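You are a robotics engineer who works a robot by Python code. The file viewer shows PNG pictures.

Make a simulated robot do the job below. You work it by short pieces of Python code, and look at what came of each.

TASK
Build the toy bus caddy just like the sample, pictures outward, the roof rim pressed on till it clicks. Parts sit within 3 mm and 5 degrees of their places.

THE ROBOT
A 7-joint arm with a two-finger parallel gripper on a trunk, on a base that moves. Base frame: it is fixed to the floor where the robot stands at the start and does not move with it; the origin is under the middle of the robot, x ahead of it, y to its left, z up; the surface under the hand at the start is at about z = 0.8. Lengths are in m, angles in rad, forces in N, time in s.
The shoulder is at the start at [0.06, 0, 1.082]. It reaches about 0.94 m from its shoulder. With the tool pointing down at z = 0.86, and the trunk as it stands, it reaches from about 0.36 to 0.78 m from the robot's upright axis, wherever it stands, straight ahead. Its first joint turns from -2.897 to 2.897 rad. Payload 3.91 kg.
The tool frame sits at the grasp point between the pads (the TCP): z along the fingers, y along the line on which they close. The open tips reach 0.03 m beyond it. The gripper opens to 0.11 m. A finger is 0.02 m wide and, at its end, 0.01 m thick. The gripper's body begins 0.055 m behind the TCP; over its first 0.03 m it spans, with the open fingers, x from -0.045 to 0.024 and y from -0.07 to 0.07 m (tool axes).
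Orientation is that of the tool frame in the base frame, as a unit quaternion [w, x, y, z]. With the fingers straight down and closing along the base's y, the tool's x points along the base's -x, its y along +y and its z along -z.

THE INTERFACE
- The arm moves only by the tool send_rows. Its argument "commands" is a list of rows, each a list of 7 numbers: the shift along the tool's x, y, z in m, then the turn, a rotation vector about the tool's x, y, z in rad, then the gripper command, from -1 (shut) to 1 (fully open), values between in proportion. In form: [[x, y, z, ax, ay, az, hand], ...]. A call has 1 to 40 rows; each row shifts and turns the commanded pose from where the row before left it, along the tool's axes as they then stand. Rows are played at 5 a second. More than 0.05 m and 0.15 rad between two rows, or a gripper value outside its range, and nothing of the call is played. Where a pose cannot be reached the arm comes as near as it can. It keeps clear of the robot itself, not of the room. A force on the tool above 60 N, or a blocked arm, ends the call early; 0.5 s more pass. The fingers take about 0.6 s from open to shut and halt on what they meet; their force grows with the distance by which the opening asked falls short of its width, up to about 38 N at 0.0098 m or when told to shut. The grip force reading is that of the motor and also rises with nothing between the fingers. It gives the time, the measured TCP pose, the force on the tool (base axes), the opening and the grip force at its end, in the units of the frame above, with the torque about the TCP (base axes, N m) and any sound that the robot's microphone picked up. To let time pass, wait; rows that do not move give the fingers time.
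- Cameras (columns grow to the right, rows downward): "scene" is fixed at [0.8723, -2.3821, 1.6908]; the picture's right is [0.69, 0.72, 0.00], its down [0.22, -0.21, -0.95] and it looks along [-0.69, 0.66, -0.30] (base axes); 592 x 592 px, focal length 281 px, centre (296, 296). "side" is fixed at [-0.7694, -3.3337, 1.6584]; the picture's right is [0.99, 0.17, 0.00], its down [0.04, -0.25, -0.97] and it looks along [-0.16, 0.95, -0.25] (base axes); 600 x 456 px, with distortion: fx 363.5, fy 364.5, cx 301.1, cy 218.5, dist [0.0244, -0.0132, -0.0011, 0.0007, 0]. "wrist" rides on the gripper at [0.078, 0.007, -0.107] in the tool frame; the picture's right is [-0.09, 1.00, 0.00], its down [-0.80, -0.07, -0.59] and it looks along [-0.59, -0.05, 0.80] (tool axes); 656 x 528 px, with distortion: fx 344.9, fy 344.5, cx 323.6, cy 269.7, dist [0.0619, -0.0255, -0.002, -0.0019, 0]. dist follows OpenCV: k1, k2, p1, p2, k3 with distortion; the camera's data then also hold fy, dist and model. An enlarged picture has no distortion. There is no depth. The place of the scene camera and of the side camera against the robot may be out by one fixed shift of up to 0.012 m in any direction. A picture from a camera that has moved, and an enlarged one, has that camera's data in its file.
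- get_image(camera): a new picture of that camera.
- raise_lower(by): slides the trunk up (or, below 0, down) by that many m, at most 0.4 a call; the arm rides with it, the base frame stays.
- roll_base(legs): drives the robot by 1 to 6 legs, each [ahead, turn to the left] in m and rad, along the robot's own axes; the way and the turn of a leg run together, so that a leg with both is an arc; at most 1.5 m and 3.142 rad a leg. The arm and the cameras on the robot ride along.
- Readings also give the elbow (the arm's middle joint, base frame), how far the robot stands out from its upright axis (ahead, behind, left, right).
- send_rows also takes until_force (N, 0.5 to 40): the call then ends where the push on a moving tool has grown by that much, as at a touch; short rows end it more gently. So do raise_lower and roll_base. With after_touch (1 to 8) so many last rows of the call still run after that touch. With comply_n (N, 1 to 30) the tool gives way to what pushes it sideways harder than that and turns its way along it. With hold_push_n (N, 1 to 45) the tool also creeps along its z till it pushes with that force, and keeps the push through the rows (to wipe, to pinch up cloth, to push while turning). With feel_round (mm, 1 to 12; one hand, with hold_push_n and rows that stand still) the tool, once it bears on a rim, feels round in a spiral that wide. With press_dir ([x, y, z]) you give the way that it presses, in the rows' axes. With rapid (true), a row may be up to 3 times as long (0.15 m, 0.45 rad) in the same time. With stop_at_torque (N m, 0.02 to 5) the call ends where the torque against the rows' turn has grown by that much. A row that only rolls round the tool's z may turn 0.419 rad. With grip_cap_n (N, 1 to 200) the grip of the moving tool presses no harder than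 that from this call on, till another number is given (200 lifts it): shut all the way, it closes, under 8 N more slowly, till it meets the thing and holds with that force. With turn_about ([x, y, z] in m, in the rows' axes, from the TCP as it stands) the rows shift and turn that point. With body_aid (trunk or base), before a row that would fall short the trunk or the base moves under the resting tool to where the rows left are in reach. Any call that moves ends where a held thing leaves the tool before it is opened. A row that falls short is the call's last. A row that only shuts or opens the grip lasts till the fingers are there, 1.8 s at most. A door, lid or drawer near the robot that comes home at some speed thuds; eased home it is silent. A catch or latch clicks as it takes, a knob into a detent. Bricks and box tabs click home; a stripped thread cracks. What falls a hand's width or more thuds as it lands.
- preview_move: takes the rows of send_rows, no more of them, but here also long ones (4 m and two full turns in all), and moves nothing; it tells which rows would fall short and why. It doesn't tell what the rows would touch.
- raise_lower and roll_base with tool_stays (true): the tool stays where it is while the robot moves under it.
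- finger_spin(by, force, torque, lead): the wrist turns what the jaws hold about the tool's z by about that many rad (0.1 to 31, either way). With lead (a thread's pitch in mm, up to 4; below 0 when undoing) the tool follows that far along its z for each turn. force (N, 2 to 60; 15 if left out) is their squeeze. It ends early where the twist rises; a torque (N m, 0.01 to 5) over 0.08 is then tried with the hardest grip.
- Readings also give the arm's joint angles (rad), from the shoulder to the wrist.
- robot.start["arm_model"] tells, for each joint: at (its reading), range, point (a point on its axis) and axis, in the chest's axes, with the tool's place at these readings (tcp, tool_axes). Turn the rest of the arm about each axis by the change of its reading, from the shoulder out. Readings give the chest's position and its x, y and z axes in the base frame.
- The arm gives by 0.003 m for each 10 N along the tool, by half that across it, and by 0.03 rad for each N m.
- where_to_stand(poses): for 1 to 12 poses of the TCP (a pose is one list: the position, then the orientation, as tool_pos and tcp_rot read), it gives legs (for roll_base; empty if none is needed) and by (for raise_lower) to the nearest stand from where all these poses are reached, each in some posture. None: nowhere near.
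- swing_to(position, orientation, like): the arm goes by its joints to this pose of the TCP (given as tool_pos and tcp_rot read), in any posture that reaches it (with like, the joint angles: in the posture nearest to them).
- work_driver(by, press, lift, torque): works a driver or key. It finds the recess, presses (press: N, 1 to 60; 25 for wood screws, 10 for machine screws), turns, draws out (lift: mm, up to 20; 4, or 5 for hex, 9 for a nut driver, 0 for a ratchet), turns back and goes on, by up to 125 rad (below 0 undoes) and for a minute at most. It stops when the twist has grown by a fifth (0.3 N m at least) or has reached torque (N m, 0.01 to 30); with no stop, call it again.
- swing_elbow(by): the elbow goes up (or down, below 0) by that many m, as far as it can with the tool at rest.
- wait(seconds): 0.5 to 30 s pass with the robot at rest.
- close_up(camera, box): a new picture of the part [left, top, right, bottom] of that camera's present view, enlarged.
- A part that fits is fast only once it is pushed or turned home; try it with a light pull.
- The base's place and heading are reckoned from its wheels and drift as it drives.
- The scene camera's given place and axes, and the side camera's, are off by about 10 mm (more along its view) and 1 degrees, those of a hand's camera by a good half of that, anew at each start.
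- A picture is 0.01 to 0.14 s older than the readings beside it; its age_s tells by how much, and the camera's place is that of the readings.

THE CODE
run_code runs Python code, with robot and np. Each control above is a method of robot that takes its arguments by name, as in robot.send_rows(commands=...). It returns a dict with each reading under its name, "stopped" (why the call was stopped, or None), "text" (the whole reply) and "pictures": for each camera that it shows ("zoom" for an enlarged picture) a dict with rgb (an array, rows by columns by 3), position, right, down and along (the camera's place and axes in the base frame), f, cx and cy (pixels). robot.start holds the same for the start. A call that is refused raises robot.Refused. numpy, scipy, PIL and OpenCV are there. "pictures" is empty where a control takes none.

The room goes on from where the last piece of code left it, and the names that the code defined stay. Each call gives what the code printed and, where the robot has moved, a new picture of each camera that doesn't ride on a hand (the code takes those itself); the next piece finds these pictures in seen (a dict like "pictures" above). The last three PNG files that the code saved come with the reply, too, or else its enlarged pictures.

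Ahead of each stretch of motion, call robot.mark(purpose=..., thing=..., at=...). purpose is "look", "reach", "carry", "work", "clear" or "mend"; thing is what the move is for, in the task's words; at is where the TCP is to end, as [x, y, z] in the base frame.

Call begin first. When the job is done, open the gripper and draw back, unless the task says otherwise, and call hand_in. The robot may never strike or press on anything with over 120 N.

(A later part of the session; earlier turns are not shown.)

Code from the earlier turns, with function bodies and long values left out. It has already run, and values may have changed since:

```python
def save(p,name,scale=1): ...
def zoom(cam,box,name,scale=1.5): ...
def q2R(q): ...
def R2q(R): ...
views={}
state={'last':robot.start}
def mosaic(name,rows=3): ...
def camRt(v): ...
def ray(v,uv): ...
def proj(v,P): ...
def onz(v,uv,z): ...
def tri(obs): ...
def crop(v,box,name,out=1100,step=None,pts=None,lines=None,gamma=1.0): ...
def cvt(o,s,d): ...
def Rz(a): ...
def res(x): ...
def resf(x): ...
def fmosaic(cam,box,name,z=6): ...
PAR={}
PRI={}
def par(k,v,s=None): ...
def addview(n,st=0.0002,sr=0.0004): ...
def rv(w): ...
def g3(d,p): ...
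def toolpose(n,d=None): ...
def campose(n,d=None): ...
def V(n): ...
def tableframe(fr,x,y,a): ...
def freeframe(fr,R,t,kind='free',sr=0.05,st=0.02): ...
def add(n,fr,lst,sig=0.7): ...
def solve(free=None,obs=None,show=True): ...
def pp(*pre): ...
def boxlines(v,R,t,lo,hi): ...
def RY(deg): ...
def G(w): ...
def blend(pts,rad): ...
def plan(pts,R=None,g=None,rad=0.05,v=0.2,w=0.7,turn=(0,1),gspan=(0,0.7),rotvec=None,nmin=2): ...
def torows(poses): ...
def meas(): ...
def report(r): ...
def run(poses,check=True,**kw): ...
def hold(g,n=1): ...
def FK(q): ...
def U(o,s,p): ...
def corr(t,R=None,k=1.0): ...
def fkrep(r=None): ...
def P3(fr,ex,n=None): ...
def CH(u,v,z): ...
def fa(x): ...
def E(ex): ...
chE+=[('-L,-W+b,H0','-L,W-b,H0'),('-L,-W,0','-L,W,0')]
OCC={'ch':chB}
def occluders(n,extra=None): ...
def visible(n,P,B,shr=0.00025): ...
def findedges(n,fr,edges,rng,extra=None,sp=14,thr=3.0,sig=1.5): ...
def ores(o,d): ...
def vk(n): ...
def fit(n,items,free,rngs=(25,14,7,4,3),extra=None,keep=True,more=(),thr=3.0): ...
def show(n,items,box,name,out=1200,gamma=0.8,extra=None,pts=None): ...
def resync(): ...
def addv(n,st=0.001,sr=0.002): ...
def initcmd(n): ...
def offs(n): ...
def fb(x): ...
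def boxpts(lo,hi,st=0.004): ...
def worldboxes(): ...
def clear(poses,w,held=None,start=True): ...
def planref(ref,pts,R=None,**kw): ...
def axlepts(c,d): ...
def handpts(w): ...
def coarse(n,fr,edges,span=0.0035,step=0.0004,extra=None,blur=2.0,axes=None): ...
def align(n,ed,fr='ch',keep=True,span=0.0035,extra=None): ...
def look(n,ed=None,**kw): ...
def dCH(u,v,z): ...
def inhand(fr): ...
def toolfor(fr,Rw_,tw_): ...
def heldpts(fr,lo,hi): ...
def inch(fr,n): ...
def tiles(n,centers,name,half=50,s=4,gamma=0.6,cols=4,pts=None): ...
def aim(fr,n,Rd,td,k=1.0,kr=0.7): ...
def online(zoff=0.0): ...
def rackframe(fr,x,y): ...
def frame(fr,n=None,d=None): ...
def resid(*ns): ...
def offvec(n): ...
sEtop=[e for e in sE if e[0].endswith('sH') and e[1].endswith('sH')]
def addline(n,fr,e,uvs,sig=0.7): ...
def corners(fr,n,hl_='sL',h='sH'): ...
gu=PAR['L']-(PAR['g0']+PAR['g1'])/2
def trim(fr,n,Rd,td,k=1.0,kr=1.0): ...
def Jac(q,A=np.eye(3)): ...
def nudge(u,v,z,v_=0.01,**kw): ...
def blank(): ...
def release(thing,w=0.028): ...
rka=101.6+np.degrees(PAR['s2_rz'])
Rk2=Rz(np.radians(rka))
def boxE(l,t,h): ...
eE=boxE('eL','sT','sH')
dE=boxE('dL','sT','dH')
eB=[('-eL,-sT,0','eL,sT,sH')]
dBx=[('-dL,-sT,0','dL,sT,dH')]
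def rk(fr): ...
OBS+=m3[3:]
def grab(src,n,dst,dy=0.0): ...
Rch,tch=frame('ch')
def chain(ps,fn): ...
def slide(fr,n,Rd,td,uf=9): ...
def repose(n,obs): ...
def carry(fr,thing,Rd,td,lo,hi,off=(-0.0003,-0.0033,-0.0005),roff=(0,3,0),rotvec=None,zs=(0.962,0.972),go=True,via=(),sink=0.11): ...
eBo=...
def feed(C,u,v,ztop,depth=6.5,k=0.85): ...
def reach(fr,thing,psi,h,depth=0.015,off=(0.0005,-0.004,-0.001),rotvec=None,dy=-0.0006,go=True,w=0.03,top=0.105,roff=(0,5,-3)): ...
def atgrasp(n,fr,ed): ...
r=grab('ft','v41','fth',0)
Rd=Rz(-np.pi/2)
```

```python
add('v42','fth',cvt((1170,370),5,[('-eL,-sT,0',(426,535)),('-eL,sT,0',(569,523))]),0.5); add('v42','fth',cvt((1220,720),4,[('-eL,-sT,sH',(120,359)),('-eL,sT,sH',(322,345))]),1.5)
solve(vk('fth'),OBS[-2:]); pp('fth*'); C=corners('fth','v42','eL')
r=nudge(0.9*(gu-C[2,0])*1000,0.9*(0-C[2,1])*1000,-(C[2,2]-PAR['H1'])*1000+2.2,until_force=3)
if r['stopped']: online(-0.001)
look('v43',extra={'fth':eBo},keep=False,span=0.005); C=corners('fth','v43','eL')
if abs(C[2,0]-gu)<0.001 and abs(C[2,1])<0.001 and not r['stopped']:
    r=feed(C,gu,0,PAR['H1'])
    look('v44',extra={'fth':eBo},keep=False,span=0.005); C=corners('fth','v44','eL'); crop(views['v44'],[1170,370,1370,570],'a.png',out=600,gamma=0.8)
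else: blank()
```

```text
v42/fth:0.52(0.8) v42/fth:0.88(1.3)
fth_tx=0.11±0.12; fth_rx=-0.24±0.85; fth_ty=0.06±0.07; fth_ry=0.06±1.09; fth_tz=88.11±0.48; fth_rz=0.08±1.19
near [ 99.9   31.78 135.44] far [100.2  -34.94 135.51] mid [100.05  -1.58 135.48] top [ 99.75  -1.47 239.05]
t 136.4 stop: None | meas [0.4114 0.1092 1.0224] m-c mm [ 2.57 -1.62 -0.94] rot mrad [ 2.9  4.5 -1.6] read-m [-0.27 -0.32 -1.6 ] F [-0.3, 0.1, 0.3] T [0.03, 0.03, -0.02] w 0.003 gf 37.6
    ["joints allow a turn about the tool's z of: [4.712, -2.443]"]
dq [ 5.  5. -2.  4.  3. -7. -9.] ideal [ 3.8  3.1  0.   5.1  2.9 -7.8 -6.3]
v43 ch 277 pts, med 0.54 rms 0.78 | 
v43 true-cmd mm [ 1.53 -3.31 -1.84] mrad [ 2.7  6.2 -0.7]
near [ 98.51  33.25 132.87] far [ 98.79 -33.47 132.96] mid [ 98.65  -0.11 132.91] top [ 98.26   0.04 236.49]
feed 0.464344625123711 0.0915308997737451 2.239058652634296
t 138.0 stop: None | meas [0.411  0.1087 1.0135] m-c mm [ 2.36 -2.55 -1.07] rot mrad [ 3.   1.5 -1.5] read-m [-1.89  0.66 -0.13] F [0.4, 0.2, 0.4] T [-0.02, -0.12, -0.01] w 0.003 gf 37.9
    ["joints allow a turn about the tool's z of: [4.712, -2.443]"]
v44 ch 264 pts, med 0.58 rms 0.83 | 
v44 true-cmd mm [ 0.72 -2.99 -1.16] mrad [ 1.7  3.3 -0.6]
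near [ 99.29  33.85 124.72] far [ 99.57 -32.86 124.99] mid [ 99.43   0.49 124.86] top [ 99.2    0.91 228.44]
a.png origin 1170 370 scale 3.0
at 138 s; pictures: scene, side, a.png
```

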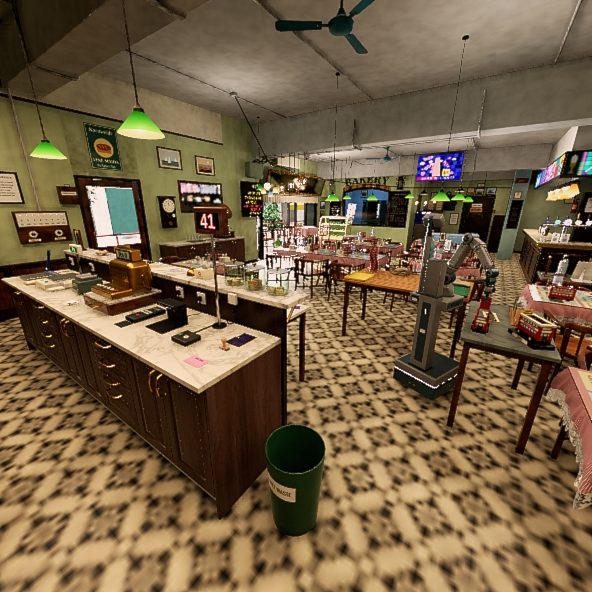

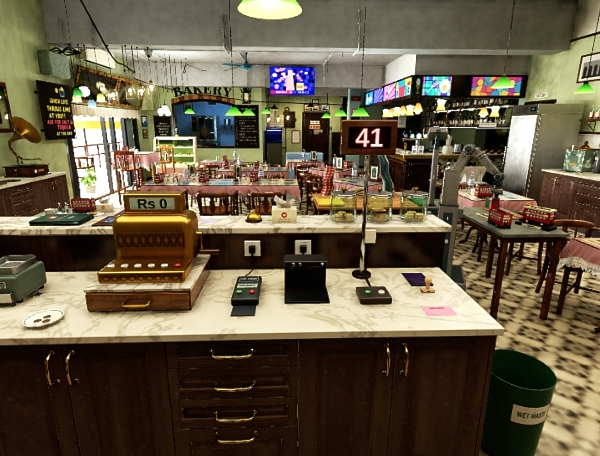

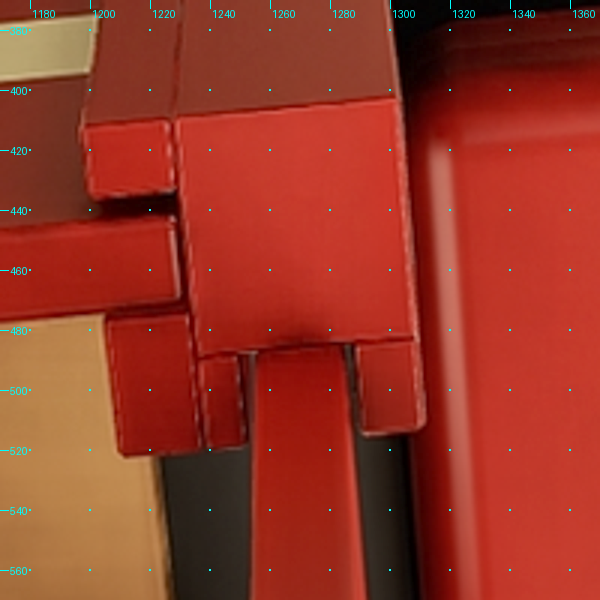

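```python
r=slide('fth','v44',Rd,(gu,0.0,PAR['H0']-0.0002))
look('v45',extra={'fth':eBo},keep=False,span=0.005); C=corners('fth','v45','eL')
if C[2,2]<PAR['H0']+0.002:
    freeframe('ftc',Rch@Rd,CH(gu,0,PAR['H0']),'free',sr=[.01,.005,.005],st=[.0006,.0006,.0003]); OCC['ftc']=eB
    r=release('front panel with the headlamps')
    ps=reach('g2','first green divider',rka,PAR['dH'],dy=0.0002,off=(0.0005,-0.0035,-0.001))
    b_=atgrasp('v46','g2',dE)
    show('v46',[('g2',dE)],[900,300,1700,1330],'a.png',out=800)
zoom('side',[484,196,520,226],'b.png',1.3)
```

```text
trim mm [ -0.24  -0.49 -99.47] mrad [ 2.4  1.3 -2.6]
t 142.7 stop: None | meas [0.4109 0.1091 0.9151] m-c mm [ 1.56 -2.17 -0.05] rot mrad [2.7 1.1 1.2] read-m [ 0.49  0.68 -0.39] F [0.4, 1.2, 0.4] T [0.01, -0.01, 0.0] w 0.003 gf 38.1
    ["joints allow a turn about the tool's z of: [4.712, -2.967]"]
v45 ch 162 pts, med 0.78 rms 1.09 | 
v45 true-cmd mm [ 1.43 -3.24 -1.6 ] mrad [ 2.5  5.8 -0.6]
near [98.88 32.9  24.97] far [ 99.   -33.81  24.92] mid [98.94 -0.45 24.94] top [ 98.71  -0.53 128.52]
t 143.2 stop: None | meas [0.4109 0.109  0.915 ] m-c mm [ 1.58 -2.32 -0.14] rot mrad [2.4 0.9 1. ] read-m [ 0.47  0.63 -0.4 ] F [-0.4, -0.1, -0.4] T [0.0, -0.01, -0.03] w 0.0279 gf 0.0
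    ['mean force: [-0.13, 0.15, -0.12]', "joints allow a turn about the tool's z of: [4.712, -2.967]"]
fing/ch: min 19.2 at row 0.0 of 21 [19, 19, 19, 20, 31, 47, 54, 66, 85, 109, 136, 164, 192, 221, 246, 269, 295, 327, 346, 337, 333, 331]
fing/g2: min 11.5 at row 18.7 of 21 [337, 337, 338, 339, 329, 299, 274, 250, 227, 204, 182, 157, 131, 105, 83, 67, 62, 53, 22, 11, 11, 11]
fing/s2c: min 26.6 at row 0.0 of 21 [26, 26, 26, 27, 36, 50, 61, 74, 94, 119, 145, 173, 202, 231, 256, 279, 305, 337, 360, 364, 364, 364]
fing/s1c: min 25.3 at row 0.0 of 21 [25, 25, 25, 26, 40, 65, 87, 109, 135, 162, 189, 217, 243, 266, 290, 314, 341, 373, 396, 400, 400, 400]
fing/ftc: min 9.1 at row 2.3 of 21 [9, 9, 9, 9, 28, 48, 57, 71, 92, 117, 144, 172, 201, 229, 253, 276, 303, 334, 357, 361, 361, 361]
21 every row is in reach
t 147.9 stop: None | meas [0.5589 0.4818 0.8921] m-c mm [ 1.7  -1.25 -2.21] rot mrad [ 3.1  7.  -2.7] read-m [ 1.05 -1.58  0.44] F [0.5, -0.5, 0.1] T [-0.01, -0.01, 0.0] w 0.0279 gf 0.1
    ["joints allow a turn about the tool's z of: [5.236, -2.269]"]
v46 g2 78 pts, med 1.6 rms 1.76 | 
v46 true-cmd mm [ 1.01 -5.1  -2.  ] mrad [ 3.1  7.  -2.7]
TCP in panel frame [-1.6677  0.0388 79.474 ] bottom in tool [-1.3919 -0.1413 79.4792]
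a.png origin 900 300 scale 0.7767
at 148 s; pictures: scene, side, a.png, b.png
```

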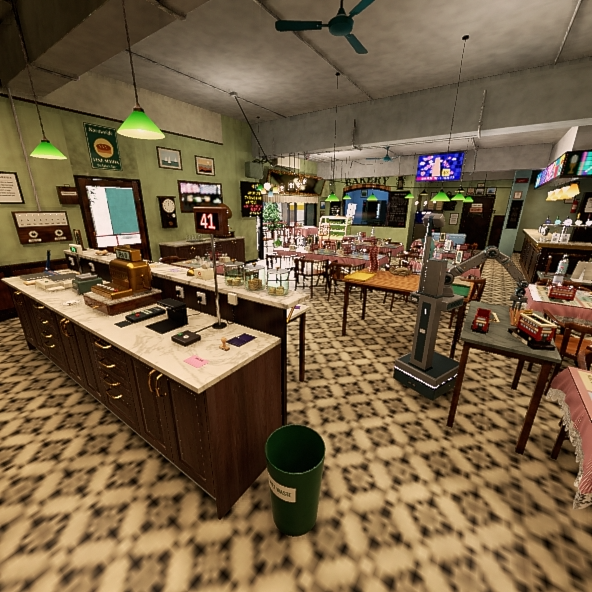

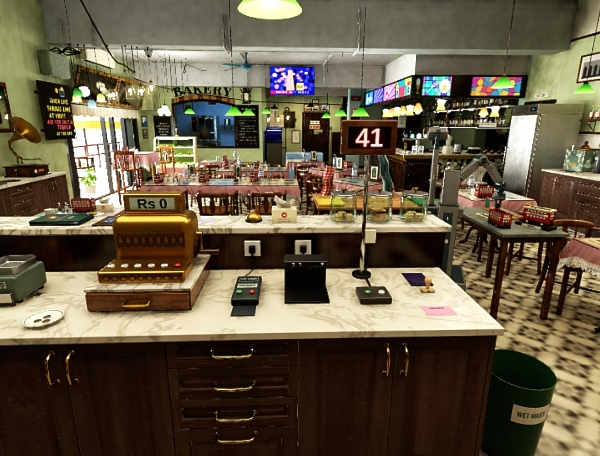

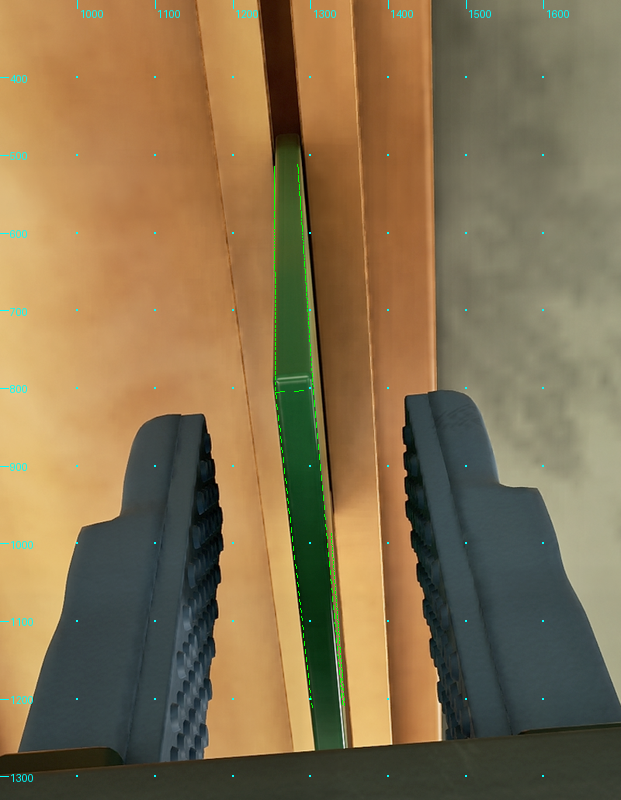

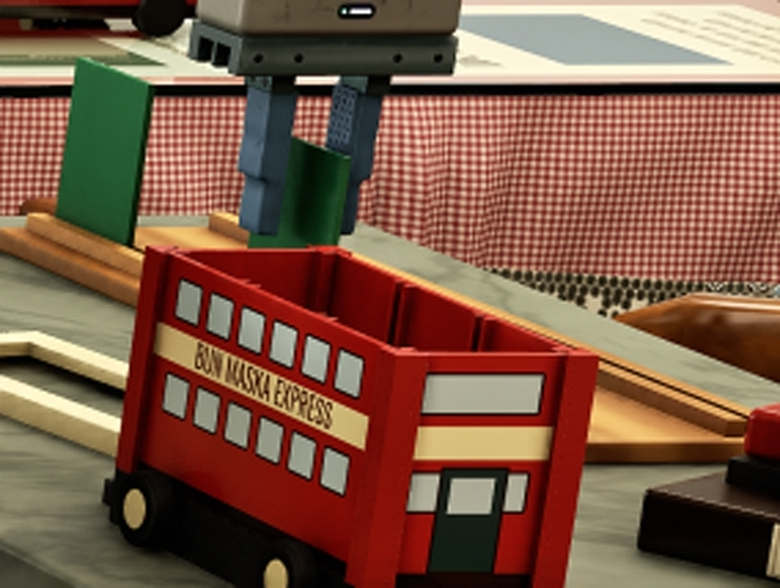

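```python
r=grab('g2','v46','g2h',0); OCC.pop('g2'); par('g2h_tx',0.0002,0.001)
Rd=Rz(-np.pi/2); dBo=[('-dL-.0005,-.0025,0','dL+.0005,.003,dH')]
def ribslot(sgn):
    a=inch('s1c','v38'); b=inch('s2c','v38')
    p1=a[0]@E([f'{sgn}*rc,-sT,sH'])[0]+a[1]; p2=b[0]@E([f'-{sgn}*rc,-sT,sH'])[0]+b[1]; print('rib grooves',p1*1000,p2*1000); return (p1+p2)/2
m_=ribslot(-1)
if 0.0025<r['grip_width']<0.005:
    ps=carry('g2h','first green divider',Rd,(m_[0],m_[1],m_[2]+0.006),(-.0356,-.002,0),(.0356,.002,.096),off=(0.0004,-0.0032,-0.001),roff=(0.5,6,-3),sink=0.10)
    look('v47',extra={'g2h':dBo},span=0.005)
    fit('v47',[('s1c',sEtop),('s2c',sEtop),('bkc',eE[:4]),('ftc',eE[:4])],vk('s1c')+vk('s2c')+vk('bkc')+vk('ftc'),rngs=(8,5,3),extra={'g2h':dBo},keep=False)
    for fr in('bkc','ftc'): corners(fr,'v47','eL')
    m_=ribslot(-1); C=corners('g2h','v47','dL','dH')
    show('v47',[('ch',chE),('g2h',dE),('s1c',sEtop),('s2c',sEtop),('bkc',eE),('ftc',eE)],[600,150,2400,1150],'a.png',out=1350,extra={'g2h':dBx})
    crop(views['v47'],[1170,370,1370,570],'b.png',out=1000,gamma=0.8)
    tiles('v47',[(1280,780)],'c.png',half=60,s=4,cols=1,gamma=0.8)
```

```text
t 148.4 stop: None | meas [0.5588 0.4817 0.892 ] m-c mm [ 1.67 -1.35 -2.31] rot mrad [ 3.1  7.2 -2.7] read-m [ 0.97 -1.48  0.54] F [0.0, -0.1, 0.2] T [0.04, 0.02, -0.01] w 0.0033 gf 37.6
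    ['mean force: [-0.1, 0.0, 0.03]', "joints allow a turn about the tool's z of: [5.236, -2.269]"]
rib grooves [-31.1227  35.9635 129.0511] [-31.1809 -37.1925 129.4514]
held/s2c: min 7.0 at row 27.0 of 27 [354, 354, 354, 354, 353, 346, 313, 276, 244, 213, 182, 152, 123, 96, 70, 50, 40, 39, 39, 40, 40, 26, 18, 17, 15, 10, 7, 6]
held/s1c: min 7.0 at row 27.0 of 27 [396, 396, 396, 396, 396, 389, 357, 321, 289, 258, 228, 199, 170, 143, 118, 96, 78, 66, 53, 45, 41, 26, 18, 18, 15, 10, 7, 6]
held/table: min 14.1 at row 0.0 of 27 [14, 16, 28, 54, 90, 126, 153, 162, 163, 163, 164, 165, 165, 166, 166, 167, 167, 168, 169, 169, 169, 155, 148, 147, 144, 139, 137, 136]
held/rackbase: min 3.1 at row 0.0 of 27 [3, 5, 17, 43, 79, 115, 142, 151, 152, 152, 154, 156, 159, 162, 166, 172, 183, 200, 222, 250, 278, 299, 300, 300, 299, 297, 295, 295]
27 every row is in reach
t 154.0 stop: None | meas [ 0.4364 -0.0186  1.0152] m-c mm [ 2.32 -2.17 -1.05] rot mrad [-2.2  0.7 -0. ] read-m [ 0.09 -0.4  -1.47] F [0.0, -1.0, -1.3] T [-0.01, 0.0, 0.02] w 0.0033 gf 38.0
    ["joints allow a turn about the tool's z of: [4.712, -2.443]"]
v47 ch 404 pts, med 0.47 rms 0.62 | 
v47 true-cmd mm [ 1.3  -2.82 -2.29] mrad [-2.3  2.   0.2]
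v47 s1c 119 pts, med 0.59 rms 1.03 | v47 s2c 71 pts, med 0.66 rms 1.36 | v47 bkc 50 pts, med 0.28 rms 0.45 | v47 ftc 51 pts, med 1.21 rms 1.27 | 
near [-99.01 -33.42  25.7 ] far [-99.03  33.3   25.56] mid [-99.02  -0.06  25.63] top [-99.09   0.16 129.21]
near [98.58 33.22 25.47] far [ 98.46 -33.5   25.62] mid [98.52 -0.14 25.54] top [ 99.34   0.09 129.12]
rib grooves [-31.306   35.896  129.4607] [-31.2548 -37.3202 129.3729]
near [-31.33  33.73 133.84] far [-31.1  -37.41 134.09] mid [-31.22  -1.84 133.97] top [-30.89  -1.51 229.43]
a.png origin 600 150 scale 0.75
b.png origin 1170 370 scale 5.0
at 154 s; pictures: scene, side, a.png, b.png, c.png
```

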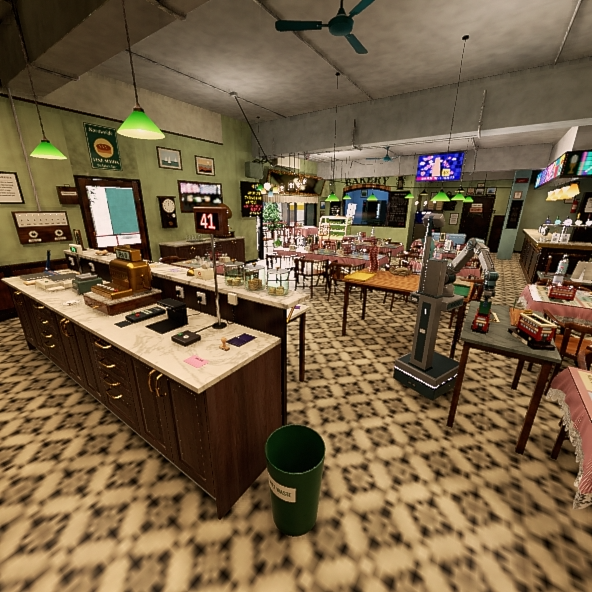

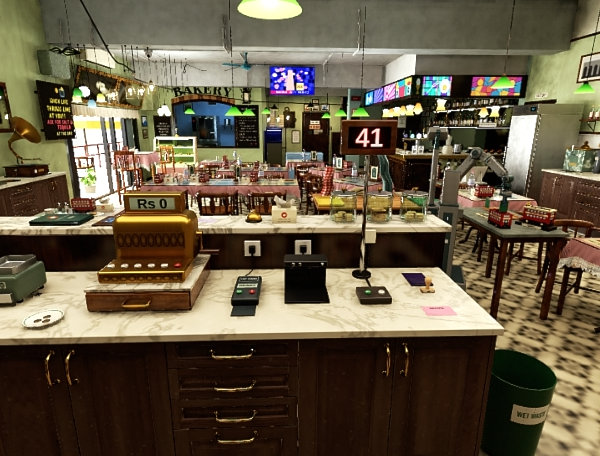

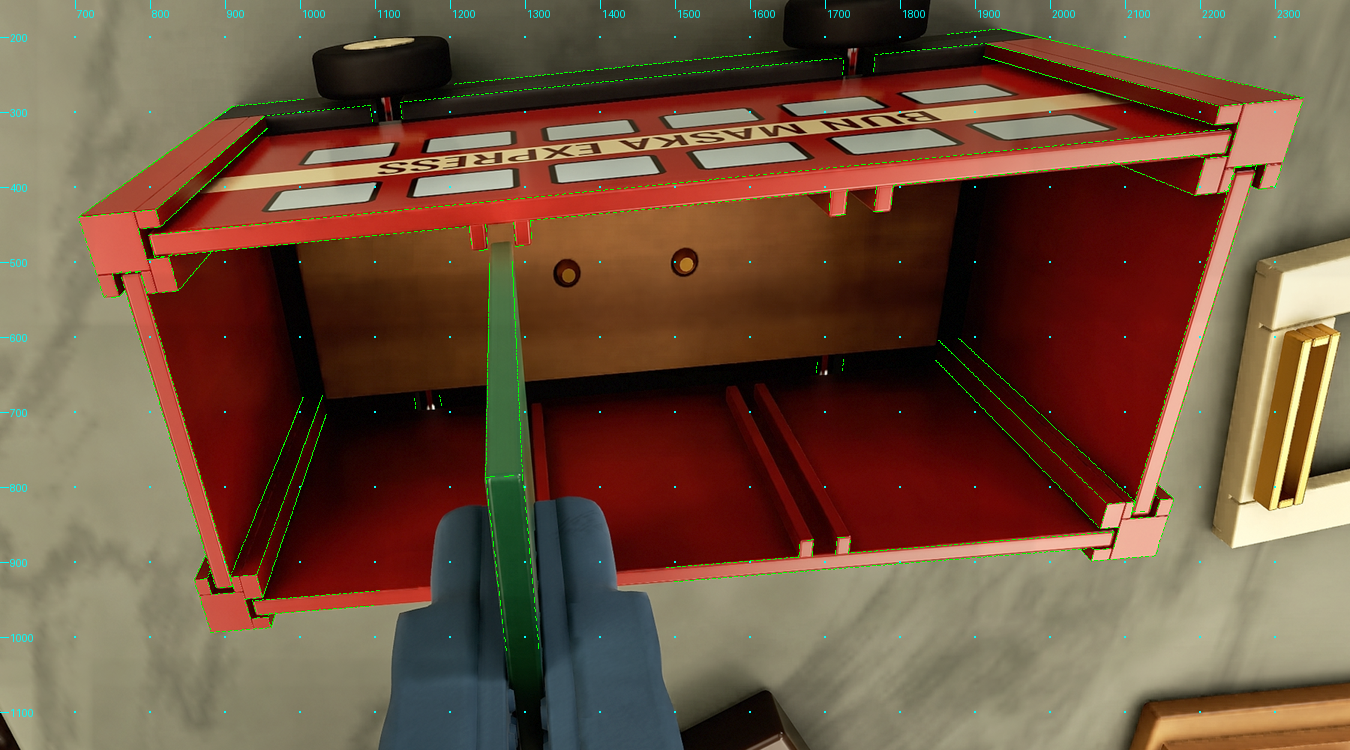

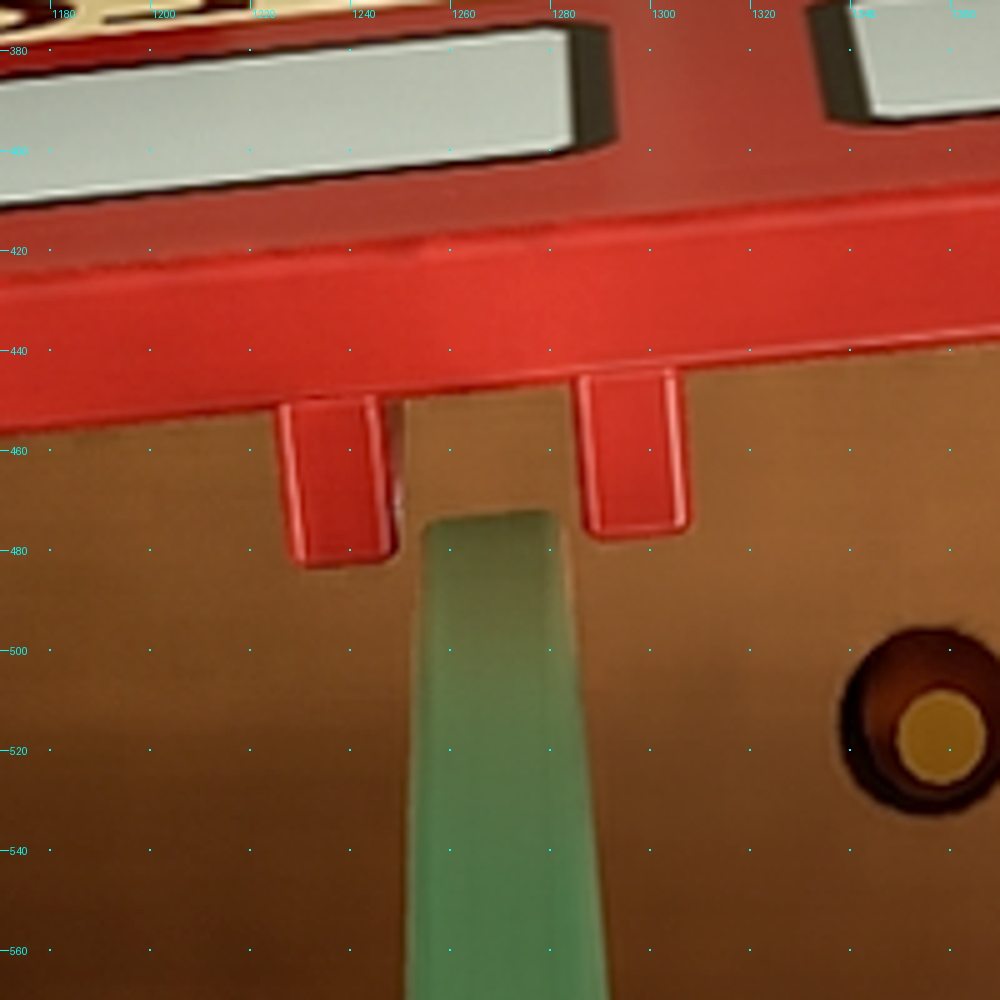

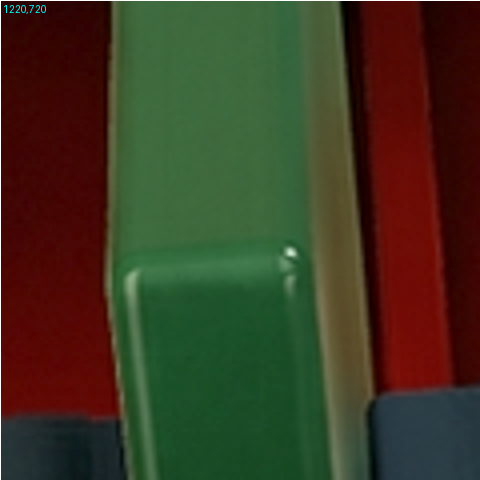

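```python
add('v47','g2h',cvt((1170,370),5,[('-dL,-sT,0',(420,515)),('-dL,sT,0',(566,503))]),0.5); add('v47','g2h',cvt((1220,720),4,[('-dL,-sT,dH',(106,253)),('-dL,sT,dH',(311,239))]),1.5)
solve(vk('g2h'),OBS[-2:]); pp('g2h*'); C=corners('g2h','v47','dL','dH')
def insert(fr,C,m_,n1,n2,ex,l,h,tol=(0.0009,0.0016)):
    if abs(C[2,0]-m_[0])>tol[0] or abs(C[2,1]-m_[1])>tol[1]:
        r=nudge(0.9*(m_[0]-C[2,0])*1000,0.9*(m_[1]-C[2,1])*1000,-(C[2,2]-m_[2])*1000+2.4,until_force=3)
        if r['stopped']: online(-0.001)
        look(n1,extra=ex,keep=False,span=0.005); C=corners(fr,n1,l,h)
        if r['stopped'] or abs(C[2,0]-m_[0])>0.0011 or abs(C[2,1]-m_[1])>tol[1]: blank(); return C
    r=feed(C,m_[0],m_[1],m_[2])
    look(n2,extra=ex,keep=False,span=0.005); C=corners(fr,n2,l,h); crop(views[n2],[1170,370,1370,570],'a.png',out=500,gamma=0.8); return C
C=insert('g2h',C,m_,'v48','v49',{'g2h':dBo},'dL','dH')
```

```text
v47/g2h:0.32(0.5) v47/g2h:0.90(1.5)
g2h_tx=0.41±0.12; g2h_rx=-0.94±0.87; g2h_ty=0.14±0.06; g2h_ry=-0.42±1.10; g2h_tz=79.48±0.48; g2h_rz=0.14±1.19
near [-31.19  33.94 133.82] far [-30.97 -37.2  134.09] mid [-31.08  -1.63 133.96] top [-30.84  -1.26 229.43]
feed -0.1707609022911805 0.7771103403190079 4.541904470016234
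t 155.6 stop: None | meas [ 0.4358 -0.0185  1.0037] m-c mm [ 2.48 -1.76 -1.45] rot mrad [-2.1  5.1  0. ] read-m [-0.64 -0.71 -0.52] F [-1.5, -1.1, 0.2] T [-0.03, 0.07, -0.03] w 0.0033 gf 38.3
    ["joints allow a turn about the tool's z of: [4.712, -2.443]"]
v49 ch 418 pts, med 0.48 rms 0.65 | 
v49 true-cmd mm [ 1.75 -2.41 -1.49] mrad [-2.5  5.6 -0.3]
near [-30.98  34.48 123.7 ] far [-30.8  -36.66 123.72] mid [-30.89  -1.09 123.71] top [-30.69  -1.06 219.18]
a.png origin 1170 370 scale 2.5
at 156 s; pictures: scene, side, a.png
```

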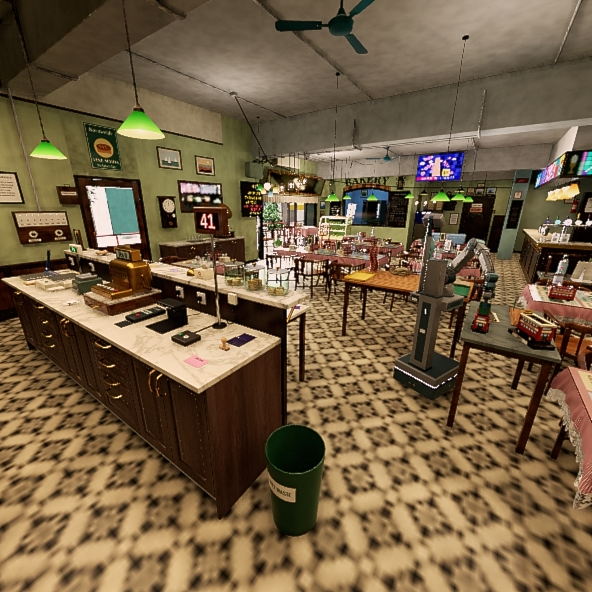

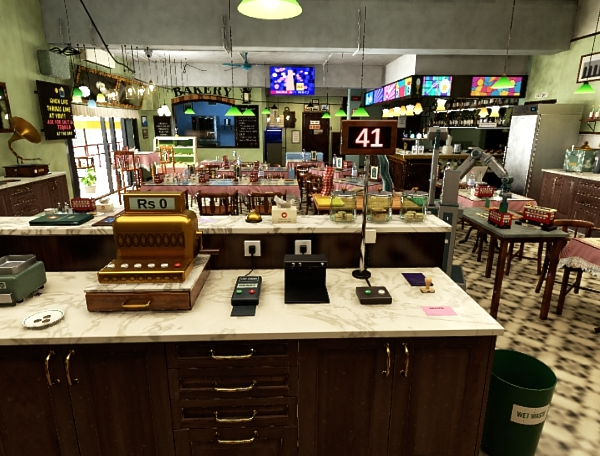

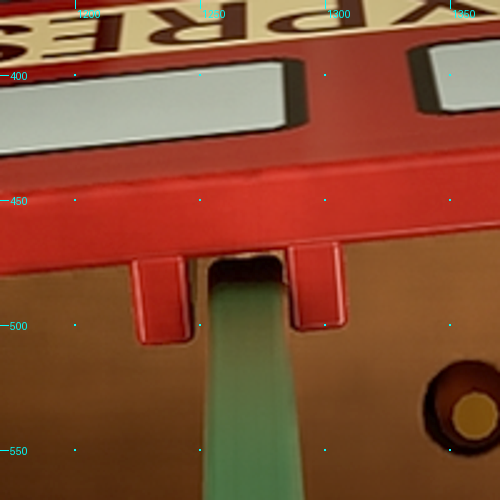

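```python
zp=PAR['H0']+PAR['pT']
r=slide('g2h','v49',Rd,(m_[0]-0.0002,-0.0002,zp-0.0003))
zb=state['meas'][1][2]-PAR['zt']-PAR['g2h_tz']; print('bottom by reading',zb*1000,zp*1000)
if zb<zp+0.0028:
    freeframe('g2c',Rch@Rd,CH(m_[0],0,zp),'free',sr=[.01,.005,.005],st=[.001,.001,.001]); OCC['g2c']=dBx
    r=release('first green divider')
    ps=reach('g1','second green divider',rka,PAR['dH'],dy=0.0,off=(0.001,-0.004,-0.0015))
    b_=atgrasp('v50','g1',dE)
    show('v50',[('g1',dE)],[900,300,1700,1330],'a.png',out=800)
zoom('scene',[465,298,505,338],'b.png',1.3)
```

```text
trim mm [ -0.59   0.89 -91.26] mrad [ 0.2 -1.3 -1.5]
t 160.0 stop: None | meas [ 0.4343 -0.02    0.9142] m-c mm [ 1.71 -2.44  0.29] rot mrad [-2.4  3.8  1.3] read-m [-0.43 -0.49  0.  ] F [0.1, 1.7, 6.6] T [-0.03, 0.12, -0.03] w 0.0033 gf 37.5
    ["joints allow a turn about the tool's z of: [4.712, -2.443]"]
bottom by reading 34.22785778074382 32.748321526921366
t 161.4 stop: None | meas [ 0.4343 -0.0202  0.9141] m-c mm [ 1.66 -2.68  0.22] rot mrad [-2.   3.4  1.5] read-m [-0.38 -0.45 -0.04] F [0.1, 0.4, -0.5] T [-0.01, -0.02, -0.02] w 0.0283 gf 0.0
    ['mean force: [0.0, 0.16, 0.29]', "joints allow a turn about the tool's z of: [4.712, -2.443]"]
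fing/g1: min 11.8 at row 25.7 of 26 [613, 613, 613, 614, 601, 566, 530, 495, 460, 424, 390, 356, 322, 289, 256, 224, 190, 154, 119, 89, 68, 62, 54, 23, 11, 11, 11]
fing/s2c: min 24.0 at row 0.0 of 26 [24, 24, 24, 24, 35, 50, 50, 50, 49, 53, 75, 106, 141, 178, 215, 253, 292, 329, 362, 396, 430, 466, 502, 527, 531, 531, 531]
fing/s1c: min 21.1 at row 0.0 of 26 [21, 21, 21, 21, 35, 57, 66, 73, 84, 101, 124, 152, 184, 219, 254, 289, 321, 354, 388, 422, 456, 492, 527, 552, 557, 557, 557]
fing/g2c: min 9.5 at row 2.3 of 26 [9, 9, 9, 9, 28, 49, 65, 89, 119, 151, 186, 221, 258, 296, 333, 372, 410, 449, 484, 518, 553, 588, 624, 649, 654, 654, 654]
26 every row is in reach
t 167.0 stop: None | meas [0.52   0.6557 0.8921] m-c mm [ 1.54 -2.77 -2.7 ] rot mrad [-3.   6.2 -5.6] read-m [ 1.14  0.65 -0.28] F [0.3, -0.7, -0.5] T [0.0, -0.03, 0.01] w 0.0312 gf 0.1
    ["joints allow a turn about the tool's z of: [4.712, -2.443]"]
v50 g1 82 pts, med 0.79 rms 1.1 | 
v50 true-cmd mm [ 1.74 -4.73 -2.84] mrad [-3.   6.2 -5.6]
TCP in panel frame [-0.8697 -0.5732 79.1306] bottom in tool [-1.0836  0.4318 79.1289]
a.png origin 900 300 scale 0.7767
at 167 s; pictures: scene, side, a.png, b.png
```

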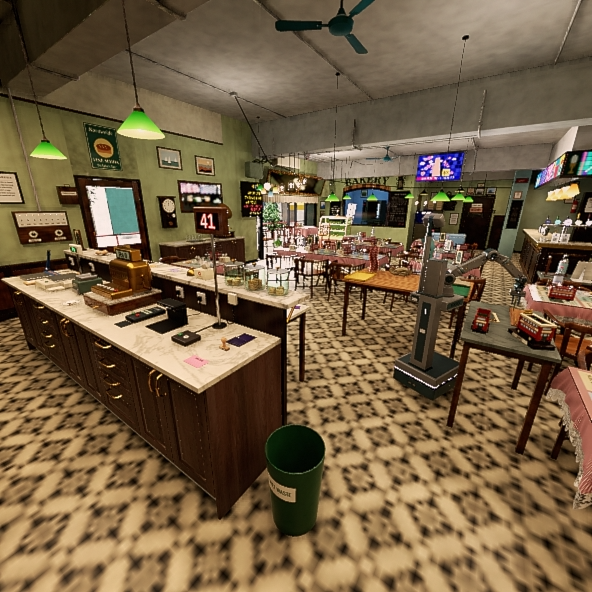

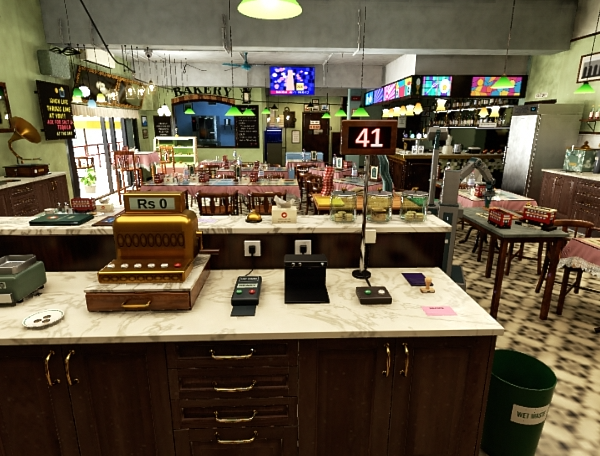

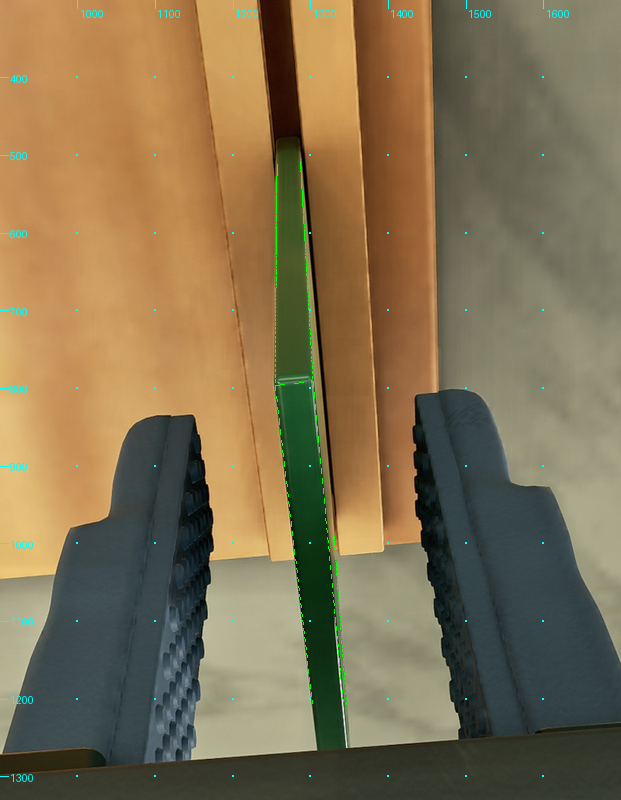

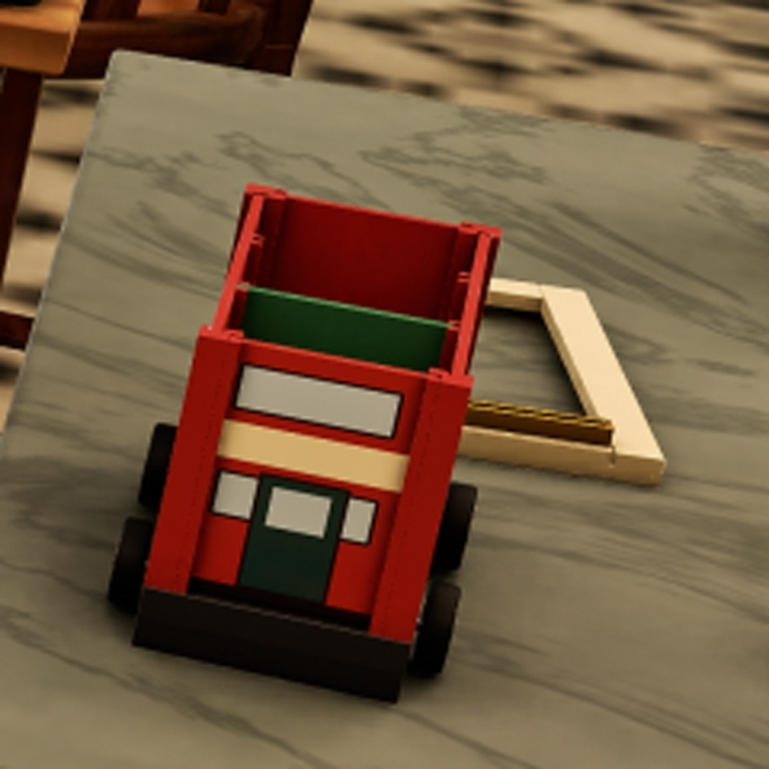

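```python
r=grab('g1','v50','g1h',0); OCC.pop('g1'); par('g1h_tx',-0.0003,0.001)
m_=ribslot(1)
if 0.0025<r['grip_width']<0.005:
    ps=carry('g1h','second green divider',Rd,(m_[0],m_[1],m_[2]+0.006),(-.0356,-.002,0),(.0356,.002,.096),off=(0.0014,-0.0027,-0.002),roff=(0,4,-0.5),sink=0.10)
    look('v51',extra={'g1h':dBo},span=0.005)
    fit('v51',[('s1c',sEtop),('s2c',sEtop),('g2c',dE[:4])],vk('s1c')+vk('s2c')+vk('g2c'),rngs=(10,6,3),extra={'g1h':dBo},keep=False)
    corners('g2c','v51','dL','dH')
    m_=ribslot(1); C=corners('g1h','v51','dL','dH')
    show('v51',[('ch',chE),('g1h',dE),('s1c',sEtop),('s2c',sEtop),('g2c',dE[:4])],[600,300,1900,1050],'a.png',out=1300,extra={'g1h':dBx})
    crop(views['v51'],[1170,370,1370,570],'b.png',out=1000,gamma=0.8,pts=proj(V('v51'),P3('s1c',['rc+rg,-sT-rd,sH','rc-rg,-sT-rd,sH','rc,-sT,sH'])))
    tiles('v51',[(1280,780)],'c.png',half=60,s=4,cols=1,gamma=0.8)
```

```text
t 167.6 stop: None | meas [0.5199 0.657  0.8934] m-c mm [ 1.46 -1.55 -1.41] rot mrad [-3.2  6.4  0.3] read-m [ 1.72  0.13 -0.47] F [-1.0, 0.2, 0.1] T [0.0, 0.01, -0.04] w 0.0033 gf 37.6
    ['mean force: [-0.14, 0.09, -0.24]', "joints allow a turn about the tool's z of: [4.712, -2.443]"]
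rib grooves [ 32.5971  35.9863 129.3242] [ 32.6473 -37.6118 129.1195]
held/s2c: min 8.2 at row 28.0 of 28 [516, 516, 516, 516, 516, 506, 471, 433, 395, 358, 321, 286, 251, 217, 185, 154, 124, 98, 71, 47, 41, 41, 27, 20, 19, 16, 12, 9, 8]
held/s1c: min 7.8 at row 28.0 of 28 [546, 546, 546, 546, 546, 535, 501, 463, 425, 387, 350, 314, 278, 243, 209, 175, 143, 112, 82, 56, 45, 41, 27, 19, 18, 15, 11, 8, 7]
held/table: min 15.1 at row 0.0 of 28 [15, 17, 30, 56, 93, 129, 155, 162, 162, 163, 164, 164, 165, 165, 166, 167, 167, 168, 168, 169, 170, 169, 156, 149, 148, 145, 140, 138, 137]
held/rackbase: min 4.1 at row 0.0 of 28 [4, 6, 19, 45, 82, 118, 144, 151, 152, 153, 154, 156, 158, 161, 165, 169, 175, 181, 188, 201, 220, 242, 259, 259, 258, 257, 254, 253, 253]
28 every row is in reach
t 173.5 stop: None | meas [0.4226 0.0434 1.0144] m-c mm [ 0.9  -2.42 -2.42] rot mrad [5.2 4.1 1. ] read-m [ 1.31 -0.11 -0.32] F [-0.2, 0.3, 0.0] T [-0.03, 0.01, -0.03] w 0.0033 gf 37.6
    ["joints allow a turn about the tool's z of: [4.712, -2.269]"]
v51 ch 397 pts, med 0.56 rms 0.87 | 
v51 true-cmd mm [ 0.66 -3.59 -2.41] mrad [6.1 6.  0.5]
v51 s1c 119 pts, med 0.42 rms 0.75 | v51 s2c 69 pts, med 0.15 rms 0.3 | v51 g2c 50 pts, med 0.5 rms 0.53 | 
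near [-31.5   35.73  32.82] far [-31.23 -35.41  33.02] mid [-31.36   0.16  32.92] top [-32.21   0.43 128.38]
rib grooves [ 31.6973  36.6655 129.528 ] [ 31.8371 -37.3197 129.2665]
near [ 32.35  35.72 134.84] far [ 32.42 -35.42 134.78] mid [ 32.38   0.15 134.81] top [ 31.78   0.07 230.28]
a.png origin 600 300 scale 1.0
b.png origin 1170 370 scale 5.0
at 174 s; pictures: scene, side, a.png, b.png, c.png
```

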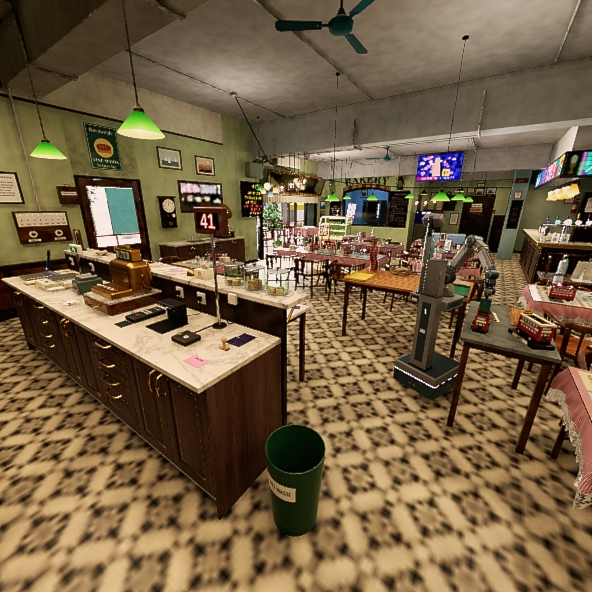

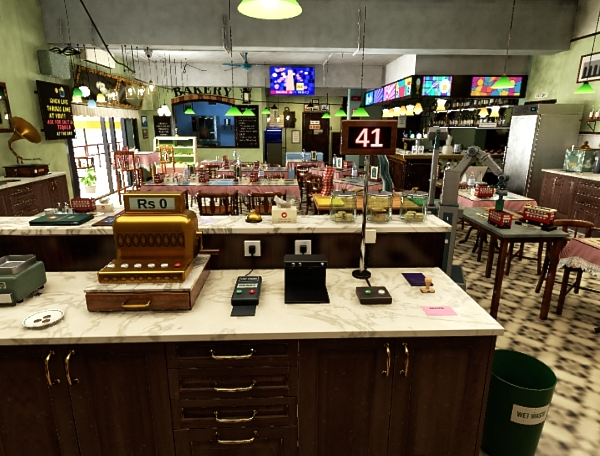

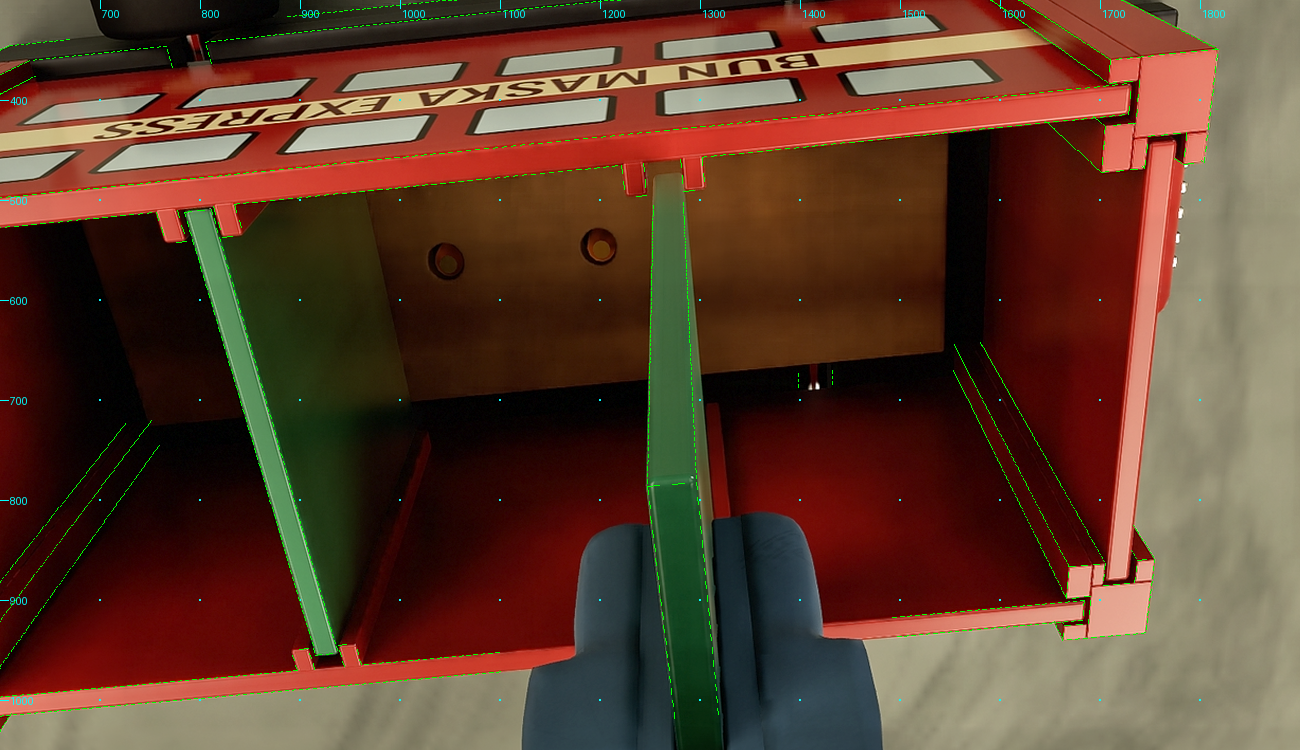

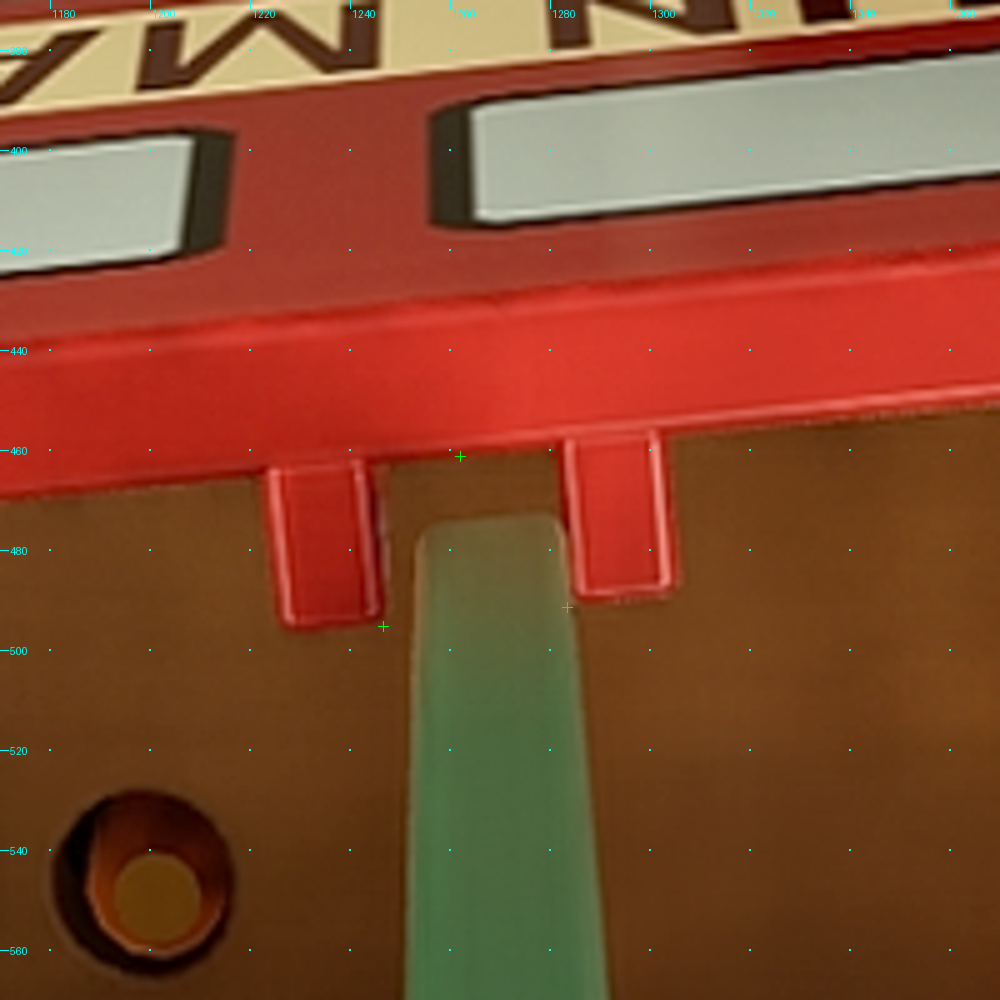

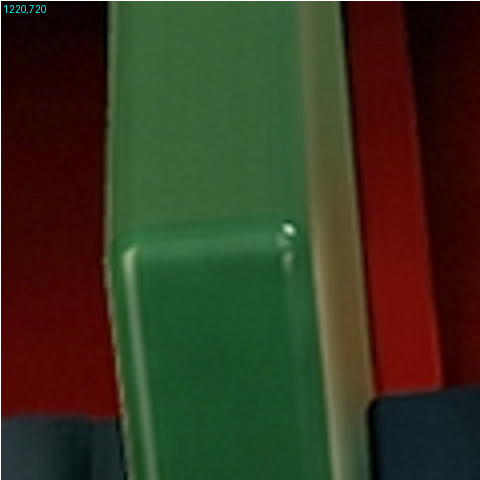

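```python
add('v51','g1h',cvt((1170,370),5,[('-dL,-sT,0',(418,519)),('-dL,sT,0',(565,507))]),0.5); add('v51','g1h',cvt((1220,720),4,[('-dL,-sT,dH',(104,230)),('-dL,sT,dH',(309,216))]),1.5)
PRI['g1h_ry']=(0,0.003)
solve(vk('g1h'),OBS[-2:]); pp('g1h*'); C=corners('g1h','v51','dL','dH')
C=insert('g1h',C,m_,'v52','v53',{'g1h':dBo},'dL','dH')
if C[2,2]<m_[2]-0.004 and not state['last']['stopped']:
    r=slide('g1h','v53',Rd,(m_[0],-0.0002,zp-0.0))
    zb=state['meas'][1][2]-PAR['zt']-PAR['g1h_tz']; print('bottom by reading',zb*1000,zp*1000)
crop(views['v10'],[1820,500,2624,1240],'b.png',out=1206,gamma=1.2)
```

```text
v51/g1h:0.37(0.5) v51/g1h:0.80(1.2)
g1h_tx=0.35±0.13; g1h_rx=-0.51±0.86; g1h_ty=0.10±0.06; g1h_ry=-0.70±1.40; g1h_tz=79.08±0.55; g1h_rz=0.12±1.19
near [ 32.45  36.38 134.87] far [ 32.51 -34.77 134.86] mid [ 32.48   0.81 134.86] top [ 31.83   0.79 230.33]
feed -0.6077188470518774 -0.9633610748790173 5.465086282835763
t 175.3 stop: None | meas [0.4258 0.0438 1.0032] m-c mm [ 3.05 -1.58 -1.62] rot mrad [ 6.3  5.1 -0.3] read-m [-0.69  0.48 -0.05] F [-0.2, -0.6, -0.5] T [-0.03, 0.02, 0.02] w 0.0033 gf 38.3
    ["joints allow a turn about the tool's z of: [4.712, -2.618]"]
v53 ch 420 pts, med 0.56 rms 0.82 | 
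v53 true-cmd mm [ 1.33 -2.63 -1.82] mrad [6.  6.6 1. ]
near [ 32.65  34.62 123.51] far [ 32.75 -36.52 123.46] mid [ 32.7   -0.95 123.49] top [ 32.04  -1.03 218.95]
a.png origin 1170 370 scale 2.5
trim mm [ -0.93   0.75 -90.74] mrad [-0.5  4.1 -0.8]
t 179.6 stop: None | meas [0.4232 0.0429 0.9137] m-c mm [ 1.14 -1.72 -0.39] rot mrad [3.8 3.1 1.9] read-m [-0.02 -0.04 -0.15] F [-1.8, 1.1, 6.3] T [-0.03, 0.1, 0.01] w 0.0033 gf 38.1
    ["joints allow a turn about the tool's z of: [4.712, -2.793]"]
bottom by reading 34.18281395816449 32.748321526921366
b.png origin 1820 500 scale 1.5
at 180 s; pictures: scene, side, a.png, b.png
```

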